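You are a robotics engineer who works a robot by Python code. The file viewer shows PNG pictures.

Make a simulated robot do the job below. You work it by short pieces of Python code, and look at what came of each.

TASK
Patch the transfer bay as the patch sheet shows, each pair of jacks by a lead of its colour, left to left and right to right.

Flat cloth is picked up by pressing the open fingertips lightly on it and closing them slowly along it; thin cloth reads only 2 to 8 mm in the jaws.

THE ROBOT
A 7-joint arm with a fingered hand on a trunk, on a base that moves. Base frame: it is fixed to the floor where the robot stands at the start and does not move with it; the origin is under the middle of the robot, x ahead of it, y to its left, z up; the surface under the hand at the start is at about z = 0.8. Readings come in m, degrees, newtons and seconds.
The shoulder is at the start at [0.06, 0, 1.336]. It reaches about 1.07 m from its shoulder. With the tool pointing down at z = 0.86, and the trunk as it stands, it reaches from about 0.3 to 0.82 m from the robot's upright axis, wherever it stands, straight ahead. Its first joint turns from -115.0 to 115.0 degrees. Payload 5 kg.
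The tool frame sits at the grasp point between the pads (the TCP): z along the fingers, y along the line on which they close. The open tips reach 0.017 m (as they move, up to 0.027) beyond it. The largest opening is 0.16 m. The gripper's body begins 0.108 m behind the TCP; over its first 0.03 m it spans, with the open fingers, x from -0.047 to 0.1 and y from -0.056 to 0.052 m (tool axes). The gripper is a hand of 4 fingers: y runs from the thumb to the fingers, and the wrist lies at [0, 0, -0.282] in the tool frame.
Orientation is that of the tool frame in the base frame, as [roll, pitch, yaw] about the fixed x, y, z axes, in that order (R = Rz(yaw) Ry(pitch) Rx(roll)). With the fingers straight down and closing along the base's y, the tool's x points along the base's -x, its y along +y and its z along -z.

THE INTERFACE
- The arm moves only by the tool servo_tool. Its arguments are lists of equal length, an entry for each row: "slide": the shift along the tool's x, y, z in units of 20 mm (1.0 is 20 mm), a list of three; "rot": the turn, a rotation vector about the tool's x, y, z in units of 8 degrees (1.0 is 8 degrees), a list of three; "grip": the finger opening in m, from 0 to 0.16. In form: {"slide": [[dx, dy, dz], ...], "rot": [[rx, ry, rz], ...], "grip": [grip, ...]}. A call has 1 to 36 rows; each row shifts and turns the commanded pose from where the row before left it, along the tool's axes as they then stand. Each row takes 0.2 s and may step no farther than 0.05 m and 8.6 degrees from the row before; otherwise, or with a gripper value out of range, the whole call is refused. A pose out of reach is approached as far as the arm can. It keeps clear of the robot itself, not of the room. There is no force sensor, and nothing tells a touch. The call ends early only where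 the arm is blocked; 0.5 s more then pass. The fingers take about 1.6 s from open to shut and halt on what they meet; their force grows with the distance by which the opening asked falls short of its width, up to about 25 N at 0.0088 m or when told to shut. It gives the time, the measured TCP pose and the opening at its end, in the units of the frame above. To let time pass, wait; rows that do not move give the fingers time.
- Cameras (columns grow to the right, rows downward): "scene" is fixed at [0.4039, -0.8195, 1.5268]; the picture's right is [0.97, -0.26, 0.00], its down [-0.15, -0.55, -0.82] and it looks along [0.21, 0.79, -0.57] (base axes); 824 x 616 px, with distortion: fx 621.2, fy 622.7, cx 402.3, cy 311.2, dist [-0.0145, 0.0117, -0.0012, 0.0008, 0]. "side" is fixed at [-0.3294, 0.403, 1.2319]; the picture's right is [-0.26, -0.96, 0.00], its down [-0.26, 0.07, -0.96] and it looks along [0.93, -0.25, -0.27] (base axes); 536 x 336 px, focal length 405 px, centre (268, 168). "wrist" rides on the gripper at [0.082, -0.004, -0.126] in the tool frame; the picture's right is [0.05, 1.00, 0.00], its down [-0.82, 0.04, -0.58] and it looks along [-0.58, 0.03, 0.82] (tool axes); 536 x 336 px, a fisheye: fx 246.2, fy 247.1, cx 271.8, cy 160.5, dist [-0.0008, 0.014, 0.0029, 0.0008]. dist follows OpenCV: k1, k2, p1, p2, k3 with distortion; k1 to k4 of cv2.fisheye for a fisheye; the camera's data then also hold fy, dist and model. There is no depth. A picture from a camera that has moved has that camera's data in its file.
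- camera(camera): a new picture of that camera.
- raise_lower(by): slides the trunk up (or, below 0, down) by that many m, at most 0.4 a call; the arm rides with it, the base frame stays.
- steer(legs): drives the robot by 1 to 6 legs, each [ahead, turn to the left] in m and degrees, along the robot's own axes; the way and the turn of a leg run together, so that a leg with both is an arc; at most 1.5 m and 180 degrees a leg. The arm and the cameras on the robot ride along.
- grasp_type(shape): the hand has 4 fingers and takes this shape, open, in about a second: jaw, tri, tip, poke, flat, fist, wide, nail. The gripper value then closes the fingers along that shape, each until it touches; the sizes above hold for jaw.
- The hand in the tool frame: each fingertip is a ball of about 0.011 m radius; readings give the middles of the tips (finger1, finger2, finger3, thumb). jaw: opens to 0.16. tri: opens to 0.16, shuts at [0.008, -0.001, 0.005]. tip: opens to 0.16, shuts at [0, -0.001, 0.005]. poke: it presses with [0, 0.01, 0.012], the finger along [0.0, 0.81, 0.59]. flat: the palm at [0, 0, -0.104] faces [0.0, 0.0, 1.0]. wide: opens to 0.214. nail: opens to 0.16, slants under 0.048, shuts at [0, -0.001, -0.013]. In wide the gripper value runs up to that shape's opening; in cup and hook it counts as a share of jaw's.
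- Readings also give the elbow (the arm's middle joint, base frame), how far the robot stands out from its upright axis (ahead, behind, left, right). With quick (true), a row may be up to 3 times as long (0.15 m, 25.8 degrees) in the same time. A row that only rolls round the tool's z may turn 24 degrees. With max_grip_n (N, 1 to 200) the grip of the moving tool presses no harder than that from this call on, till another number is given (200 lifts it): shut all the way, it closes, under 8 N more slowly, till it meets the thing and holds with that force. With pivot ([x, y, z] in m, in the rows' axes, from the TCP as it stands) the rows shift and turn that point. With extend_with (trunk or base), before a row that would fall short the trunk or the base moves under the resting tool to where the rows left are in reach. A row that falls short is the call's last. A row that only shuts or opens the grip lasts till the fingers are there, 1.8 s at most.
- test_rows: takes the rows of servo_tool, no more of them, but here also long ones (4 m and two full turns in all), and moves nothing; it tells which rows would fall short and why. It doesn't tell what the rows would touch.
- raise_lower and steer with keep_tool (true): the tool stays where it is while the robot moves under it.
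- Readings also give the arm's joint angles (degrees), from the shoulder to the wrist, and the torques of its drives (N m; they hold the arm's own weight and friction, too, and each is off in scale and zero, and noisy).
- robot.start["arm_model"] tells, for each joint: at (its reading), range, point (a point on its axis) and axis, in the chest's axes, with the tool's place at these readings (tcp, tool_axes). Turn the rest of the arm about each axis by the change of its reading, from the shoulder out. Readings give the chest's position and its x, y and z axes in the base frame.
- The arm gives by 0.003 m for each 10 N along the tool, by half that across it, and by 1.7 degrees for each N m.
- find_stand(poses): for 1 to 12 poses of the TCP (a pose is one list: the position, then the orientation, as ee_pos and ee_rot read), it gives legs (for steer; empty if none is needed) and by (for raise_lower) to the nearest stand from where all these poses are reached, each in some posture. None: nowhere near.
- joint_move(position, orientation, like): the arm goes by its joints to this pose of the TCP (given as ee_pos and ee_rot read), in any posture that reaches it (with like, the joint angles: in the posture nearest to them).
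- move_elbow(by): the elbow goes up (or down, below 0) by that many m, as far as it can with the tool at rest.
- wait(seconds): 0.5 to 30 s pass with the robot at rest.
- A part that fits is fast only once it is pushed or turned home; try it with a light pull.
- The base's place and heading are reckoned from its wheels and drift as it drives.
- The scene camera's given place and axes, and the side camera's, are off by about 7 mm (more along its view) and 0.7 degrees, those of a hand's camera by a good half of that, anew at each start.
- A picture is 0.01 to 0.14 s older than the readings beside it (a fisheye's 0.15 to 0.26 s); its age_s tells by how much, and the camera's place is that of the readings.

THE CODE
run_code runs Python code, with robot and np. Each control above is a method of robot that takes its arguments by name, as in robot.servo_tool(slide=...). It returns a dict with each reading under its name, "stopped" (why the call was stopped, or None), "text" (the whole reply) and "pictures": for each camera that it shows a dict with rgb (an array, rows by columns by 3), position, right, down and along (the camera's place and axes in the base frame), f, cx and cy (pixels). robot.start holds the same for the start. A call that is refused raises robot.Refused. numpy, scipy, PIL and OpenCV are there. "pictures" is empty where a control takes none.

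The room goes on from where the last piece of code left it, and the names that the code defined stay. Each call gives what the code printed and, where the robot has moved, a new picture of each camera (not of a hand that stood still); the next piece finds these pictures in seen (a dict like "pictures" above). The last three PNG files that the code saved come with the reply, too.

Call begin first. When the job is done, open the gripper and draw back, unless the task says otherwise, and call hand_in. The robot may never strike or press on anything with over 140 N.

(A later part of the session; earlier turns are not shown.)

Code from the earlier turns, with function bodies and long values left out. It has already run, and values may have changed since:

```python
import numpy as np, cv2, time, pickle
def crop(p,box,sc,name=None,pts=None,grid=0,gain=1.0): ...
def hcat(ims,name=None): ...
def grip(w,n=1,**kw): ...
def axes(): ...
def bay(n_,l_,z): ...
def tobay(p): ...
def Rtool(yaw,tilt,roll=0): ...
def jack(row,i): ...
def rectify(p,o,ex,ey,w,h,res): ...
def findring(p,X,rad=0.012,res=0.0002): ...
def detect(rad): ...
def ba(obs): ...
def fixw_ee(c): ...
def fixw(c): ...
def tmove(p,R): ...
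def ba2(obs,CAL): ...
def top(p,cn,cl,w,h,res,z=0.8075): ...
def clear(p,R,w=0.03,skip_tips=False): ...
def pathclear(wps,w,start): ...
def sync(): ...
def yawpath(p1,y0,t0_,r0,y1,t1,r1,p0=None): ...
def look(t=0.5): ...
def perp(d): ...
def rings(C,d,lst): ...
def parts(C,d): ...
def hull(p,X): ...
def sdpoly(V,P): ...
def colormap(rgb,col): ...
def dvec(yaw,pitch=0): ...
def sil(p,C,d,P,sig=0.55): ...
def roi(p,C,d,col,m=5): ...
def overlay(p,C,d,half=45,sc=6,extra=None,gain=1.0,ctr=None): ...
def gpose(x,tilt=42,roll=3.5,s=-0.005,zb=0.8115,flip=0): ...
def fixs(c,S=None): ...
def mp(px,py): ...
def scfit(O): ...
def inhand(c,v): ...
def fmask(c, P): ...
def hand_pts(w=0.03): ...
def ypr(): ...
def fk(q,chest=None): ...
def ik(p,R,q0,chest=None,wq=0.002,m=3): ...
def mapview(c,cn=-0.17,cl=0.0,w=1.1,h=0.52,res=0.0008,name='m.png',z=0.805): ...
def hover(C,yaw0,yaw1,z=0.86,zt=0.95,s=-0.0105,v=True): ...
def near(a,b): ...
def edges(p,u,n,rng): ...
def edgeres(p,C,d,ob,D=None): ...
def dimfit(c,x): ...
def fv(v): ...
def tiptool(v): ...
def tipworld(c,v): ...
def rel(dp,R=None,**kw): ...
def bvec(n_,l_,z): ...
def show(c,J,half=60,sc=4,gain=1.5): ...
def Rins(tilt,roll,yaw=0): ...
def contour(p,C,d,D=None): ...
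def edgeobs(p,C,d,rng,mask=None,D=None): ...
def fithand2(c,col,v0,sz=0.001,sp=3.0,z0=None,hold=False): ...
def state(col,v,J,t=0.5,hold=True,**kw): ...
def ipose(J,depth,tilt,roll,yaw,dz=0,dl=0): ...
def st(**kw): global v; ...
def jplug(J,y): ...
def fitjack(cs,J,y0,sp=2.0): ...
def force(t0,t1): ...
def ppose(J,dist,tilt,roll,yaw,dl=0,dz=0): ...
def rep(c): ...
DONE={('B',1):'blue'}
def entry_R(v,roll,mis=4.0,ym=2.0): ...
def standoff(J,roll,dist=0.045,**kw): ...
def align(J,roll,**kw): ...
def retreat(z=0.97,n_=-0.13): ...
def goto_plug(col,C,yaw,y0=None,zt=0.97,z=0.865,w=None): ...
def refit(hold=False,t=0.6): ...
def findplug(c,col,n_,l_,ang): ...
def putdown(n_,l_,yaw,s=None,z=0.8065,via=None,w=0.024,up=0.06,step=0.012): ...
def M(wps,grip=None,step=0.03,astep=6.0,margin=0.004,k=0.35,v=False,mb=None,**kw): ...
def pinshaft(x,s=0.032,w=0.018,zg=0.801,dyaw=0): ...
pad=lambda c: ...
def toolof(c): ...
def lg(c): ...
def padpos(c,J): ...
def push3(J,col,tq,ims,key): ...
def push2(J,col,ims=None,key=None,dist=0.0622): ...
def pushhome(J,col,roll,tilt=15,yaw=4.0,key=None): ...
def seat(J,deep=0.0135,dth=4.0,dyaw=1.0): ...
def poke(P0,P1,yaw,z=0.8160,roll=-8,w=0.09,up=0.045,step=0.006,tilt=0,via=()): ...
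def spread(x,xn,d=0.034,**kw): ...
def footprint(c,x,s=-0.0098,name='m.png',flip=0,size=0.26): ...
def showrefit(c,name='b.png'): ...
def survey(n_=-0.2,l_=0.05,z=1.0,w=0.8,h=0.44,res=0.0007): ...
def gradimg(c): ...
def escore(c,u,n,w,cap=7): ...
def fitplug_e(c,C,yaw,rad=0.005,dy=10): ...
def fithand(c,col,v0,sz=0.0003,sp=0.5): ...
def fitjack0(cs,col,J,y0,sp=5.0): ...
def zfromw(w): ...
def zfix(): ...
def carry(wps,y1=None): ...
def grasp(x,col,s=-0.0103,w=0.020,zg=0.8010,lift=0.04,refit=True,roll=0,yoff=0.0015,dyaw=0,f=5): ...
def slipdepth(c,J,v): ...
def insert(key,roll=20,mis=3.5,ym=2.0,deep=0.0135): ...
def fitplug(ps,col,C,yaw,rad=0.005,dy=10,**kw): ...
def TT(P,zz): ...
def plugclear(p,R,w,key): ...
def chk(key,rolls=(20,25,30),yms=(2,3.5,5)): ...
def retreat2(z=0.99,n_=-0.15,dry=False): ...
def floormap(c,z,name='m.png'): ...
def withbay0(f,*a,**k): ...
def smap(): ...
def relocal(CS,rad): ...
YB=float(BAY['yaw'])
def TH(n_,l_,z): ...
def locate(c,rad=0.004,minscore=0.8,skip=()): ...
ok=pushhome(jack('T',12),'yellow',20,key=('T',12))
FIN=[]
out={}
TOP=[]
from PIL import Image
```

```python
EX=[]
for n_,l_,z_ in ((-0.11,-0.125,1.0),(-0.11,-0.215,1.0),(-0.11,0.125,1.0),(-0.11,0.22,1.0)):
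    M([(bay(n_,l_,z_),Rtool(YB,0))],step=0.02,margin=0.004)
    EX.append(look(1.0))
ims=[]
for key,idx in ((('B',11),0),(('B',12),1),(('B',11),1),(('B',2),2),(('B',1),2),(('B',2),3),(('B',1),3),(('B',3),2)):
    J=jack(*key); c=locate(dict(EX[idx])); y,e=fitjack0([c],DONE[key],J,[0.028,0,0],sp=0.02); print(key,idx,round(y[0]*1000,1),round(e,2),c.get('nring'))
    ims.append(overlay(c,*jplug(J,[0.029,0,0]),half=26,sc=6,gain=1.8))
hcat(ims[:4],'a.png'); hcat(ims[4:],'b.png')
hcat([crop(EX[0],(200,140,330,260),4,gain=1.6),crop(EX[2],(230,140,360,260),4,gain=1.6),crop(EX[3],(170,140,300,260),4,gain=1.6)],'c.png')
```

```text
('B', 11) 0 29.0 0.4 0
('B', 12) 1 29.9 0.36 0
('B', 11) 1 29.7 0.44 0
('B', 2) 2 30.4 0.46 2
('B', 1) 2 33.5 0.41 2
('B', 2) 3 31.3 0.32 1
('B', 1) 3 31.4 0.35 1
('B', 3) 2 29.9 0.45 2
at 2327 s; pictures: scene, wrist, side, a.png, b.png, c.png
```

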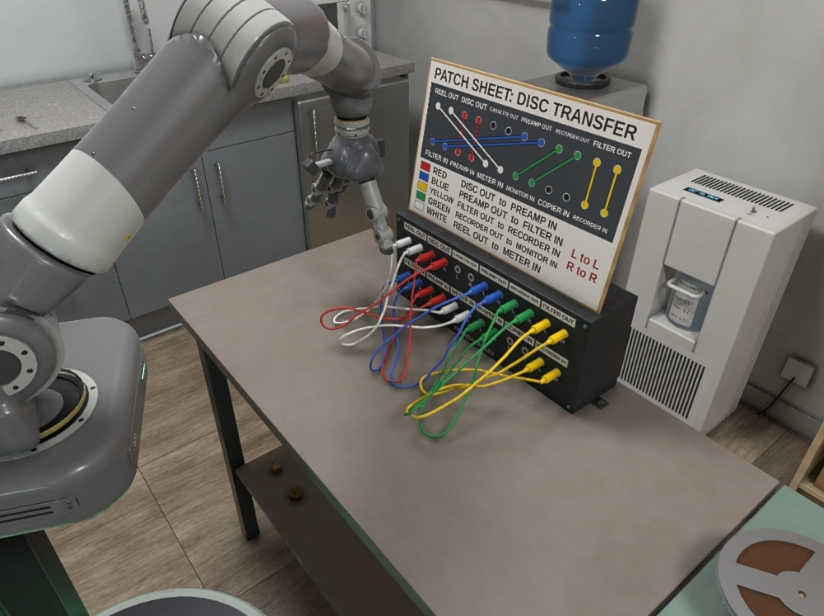

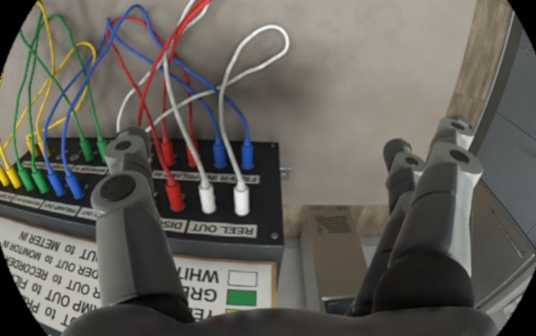

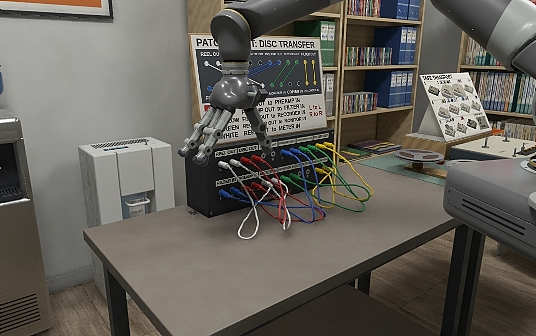

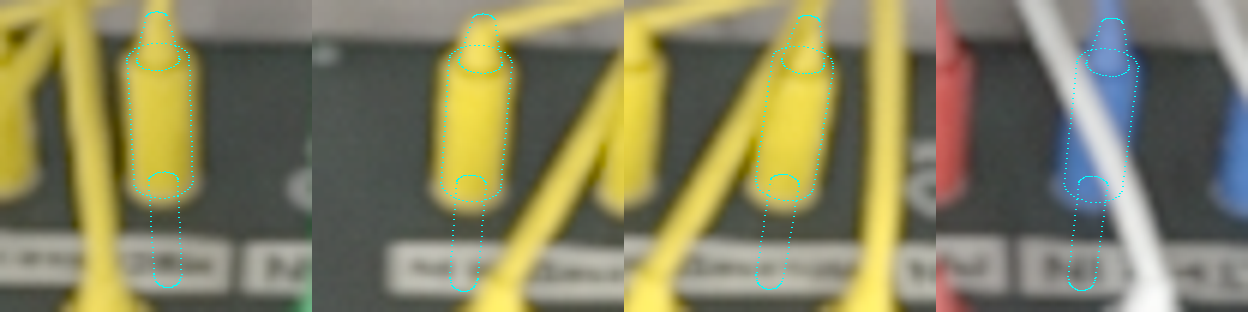

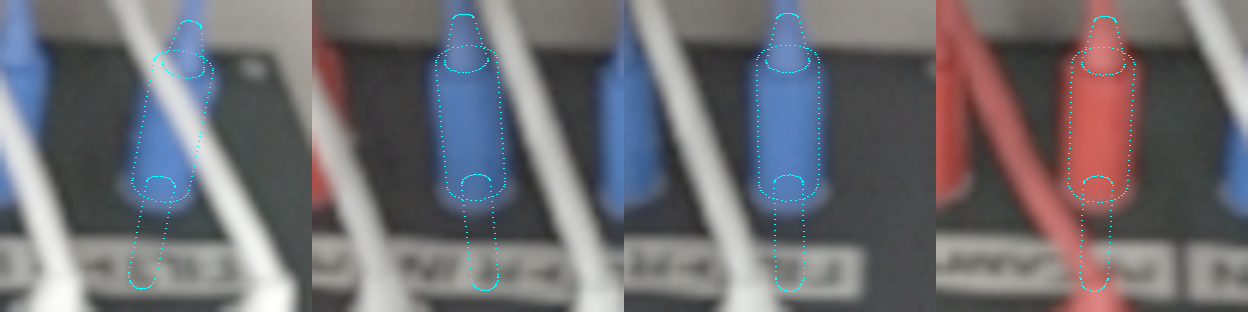

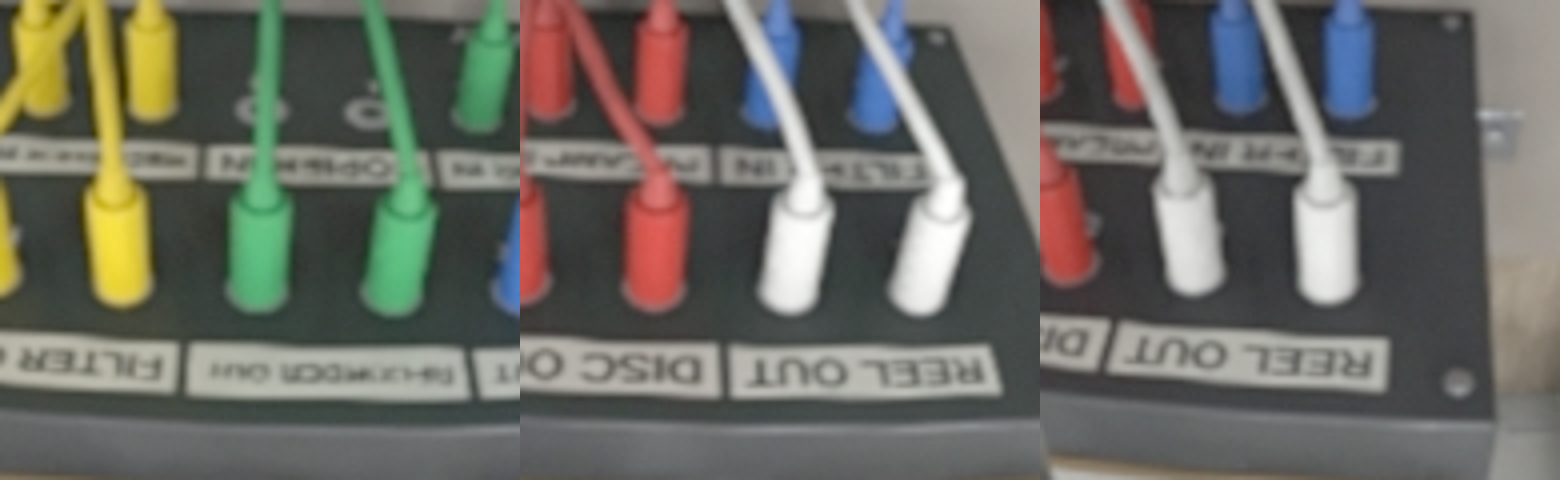

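```python
M([(bay(-0.17,0.22,1.05),Rtool(YB,0)),(bay(-0.27,0.24,1.12),Rtool(YB,0))],grip=0.16,step=0.02,margin=0.004,v=True)
robot.wait(seconds=3)
cs=robot.camera(camera='scene')['pictures']['scene']
Image.fromarray(cs['rgb'][50:450,300:680]).resize((1140,1200),Image.LANCZOS).save('f.png')
```

```text
bay [-0.2707  0.2408  1.1166] err [-0.9  0.5 -3.4] ang 0.30 w 0.1599 q [-6.2, 22.1, 58.0, 100.3, -43.3, 81.2, -66.7]
at 2333 s; pictures: scene, wrist, side, f.png
```

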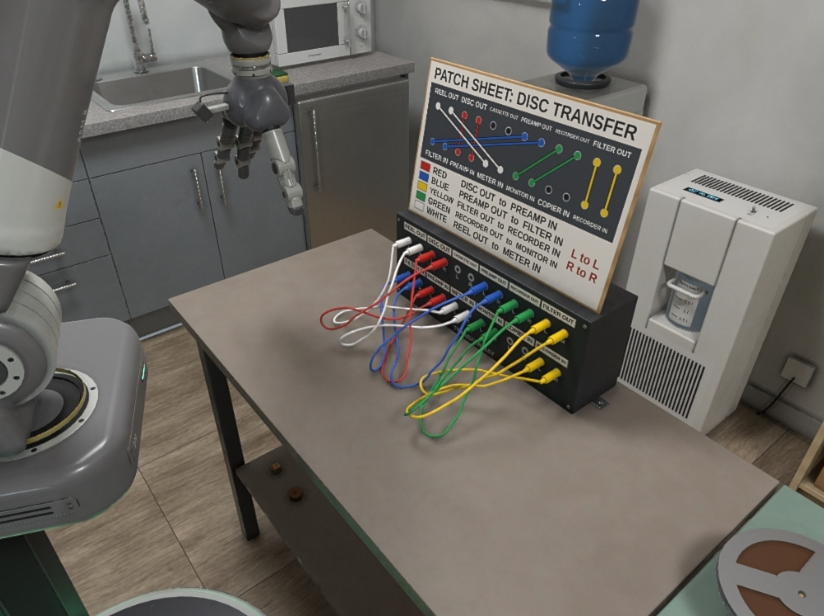

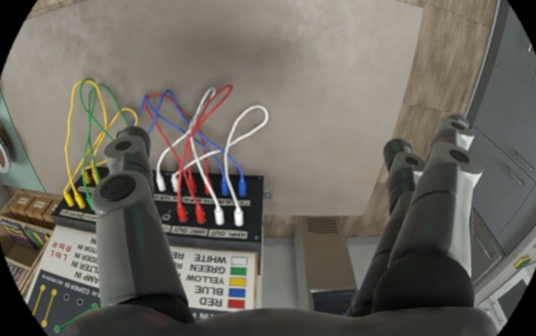

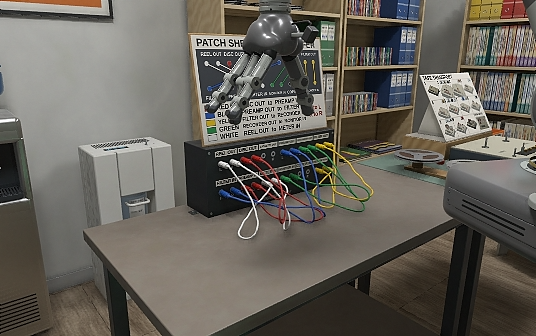

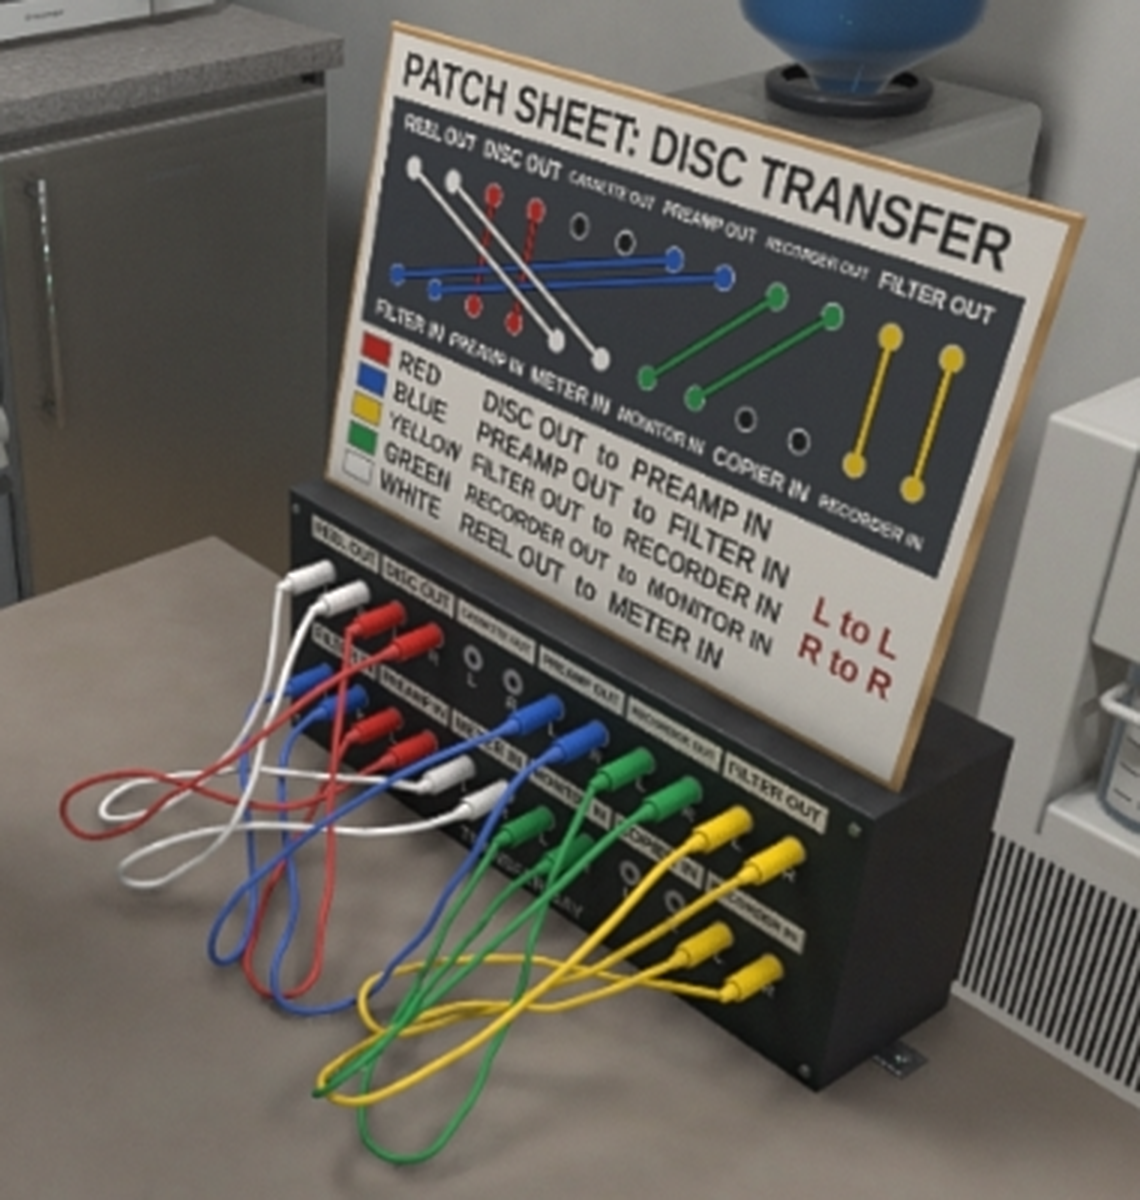

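Request:
hand_in()

```text
Handed in.
```

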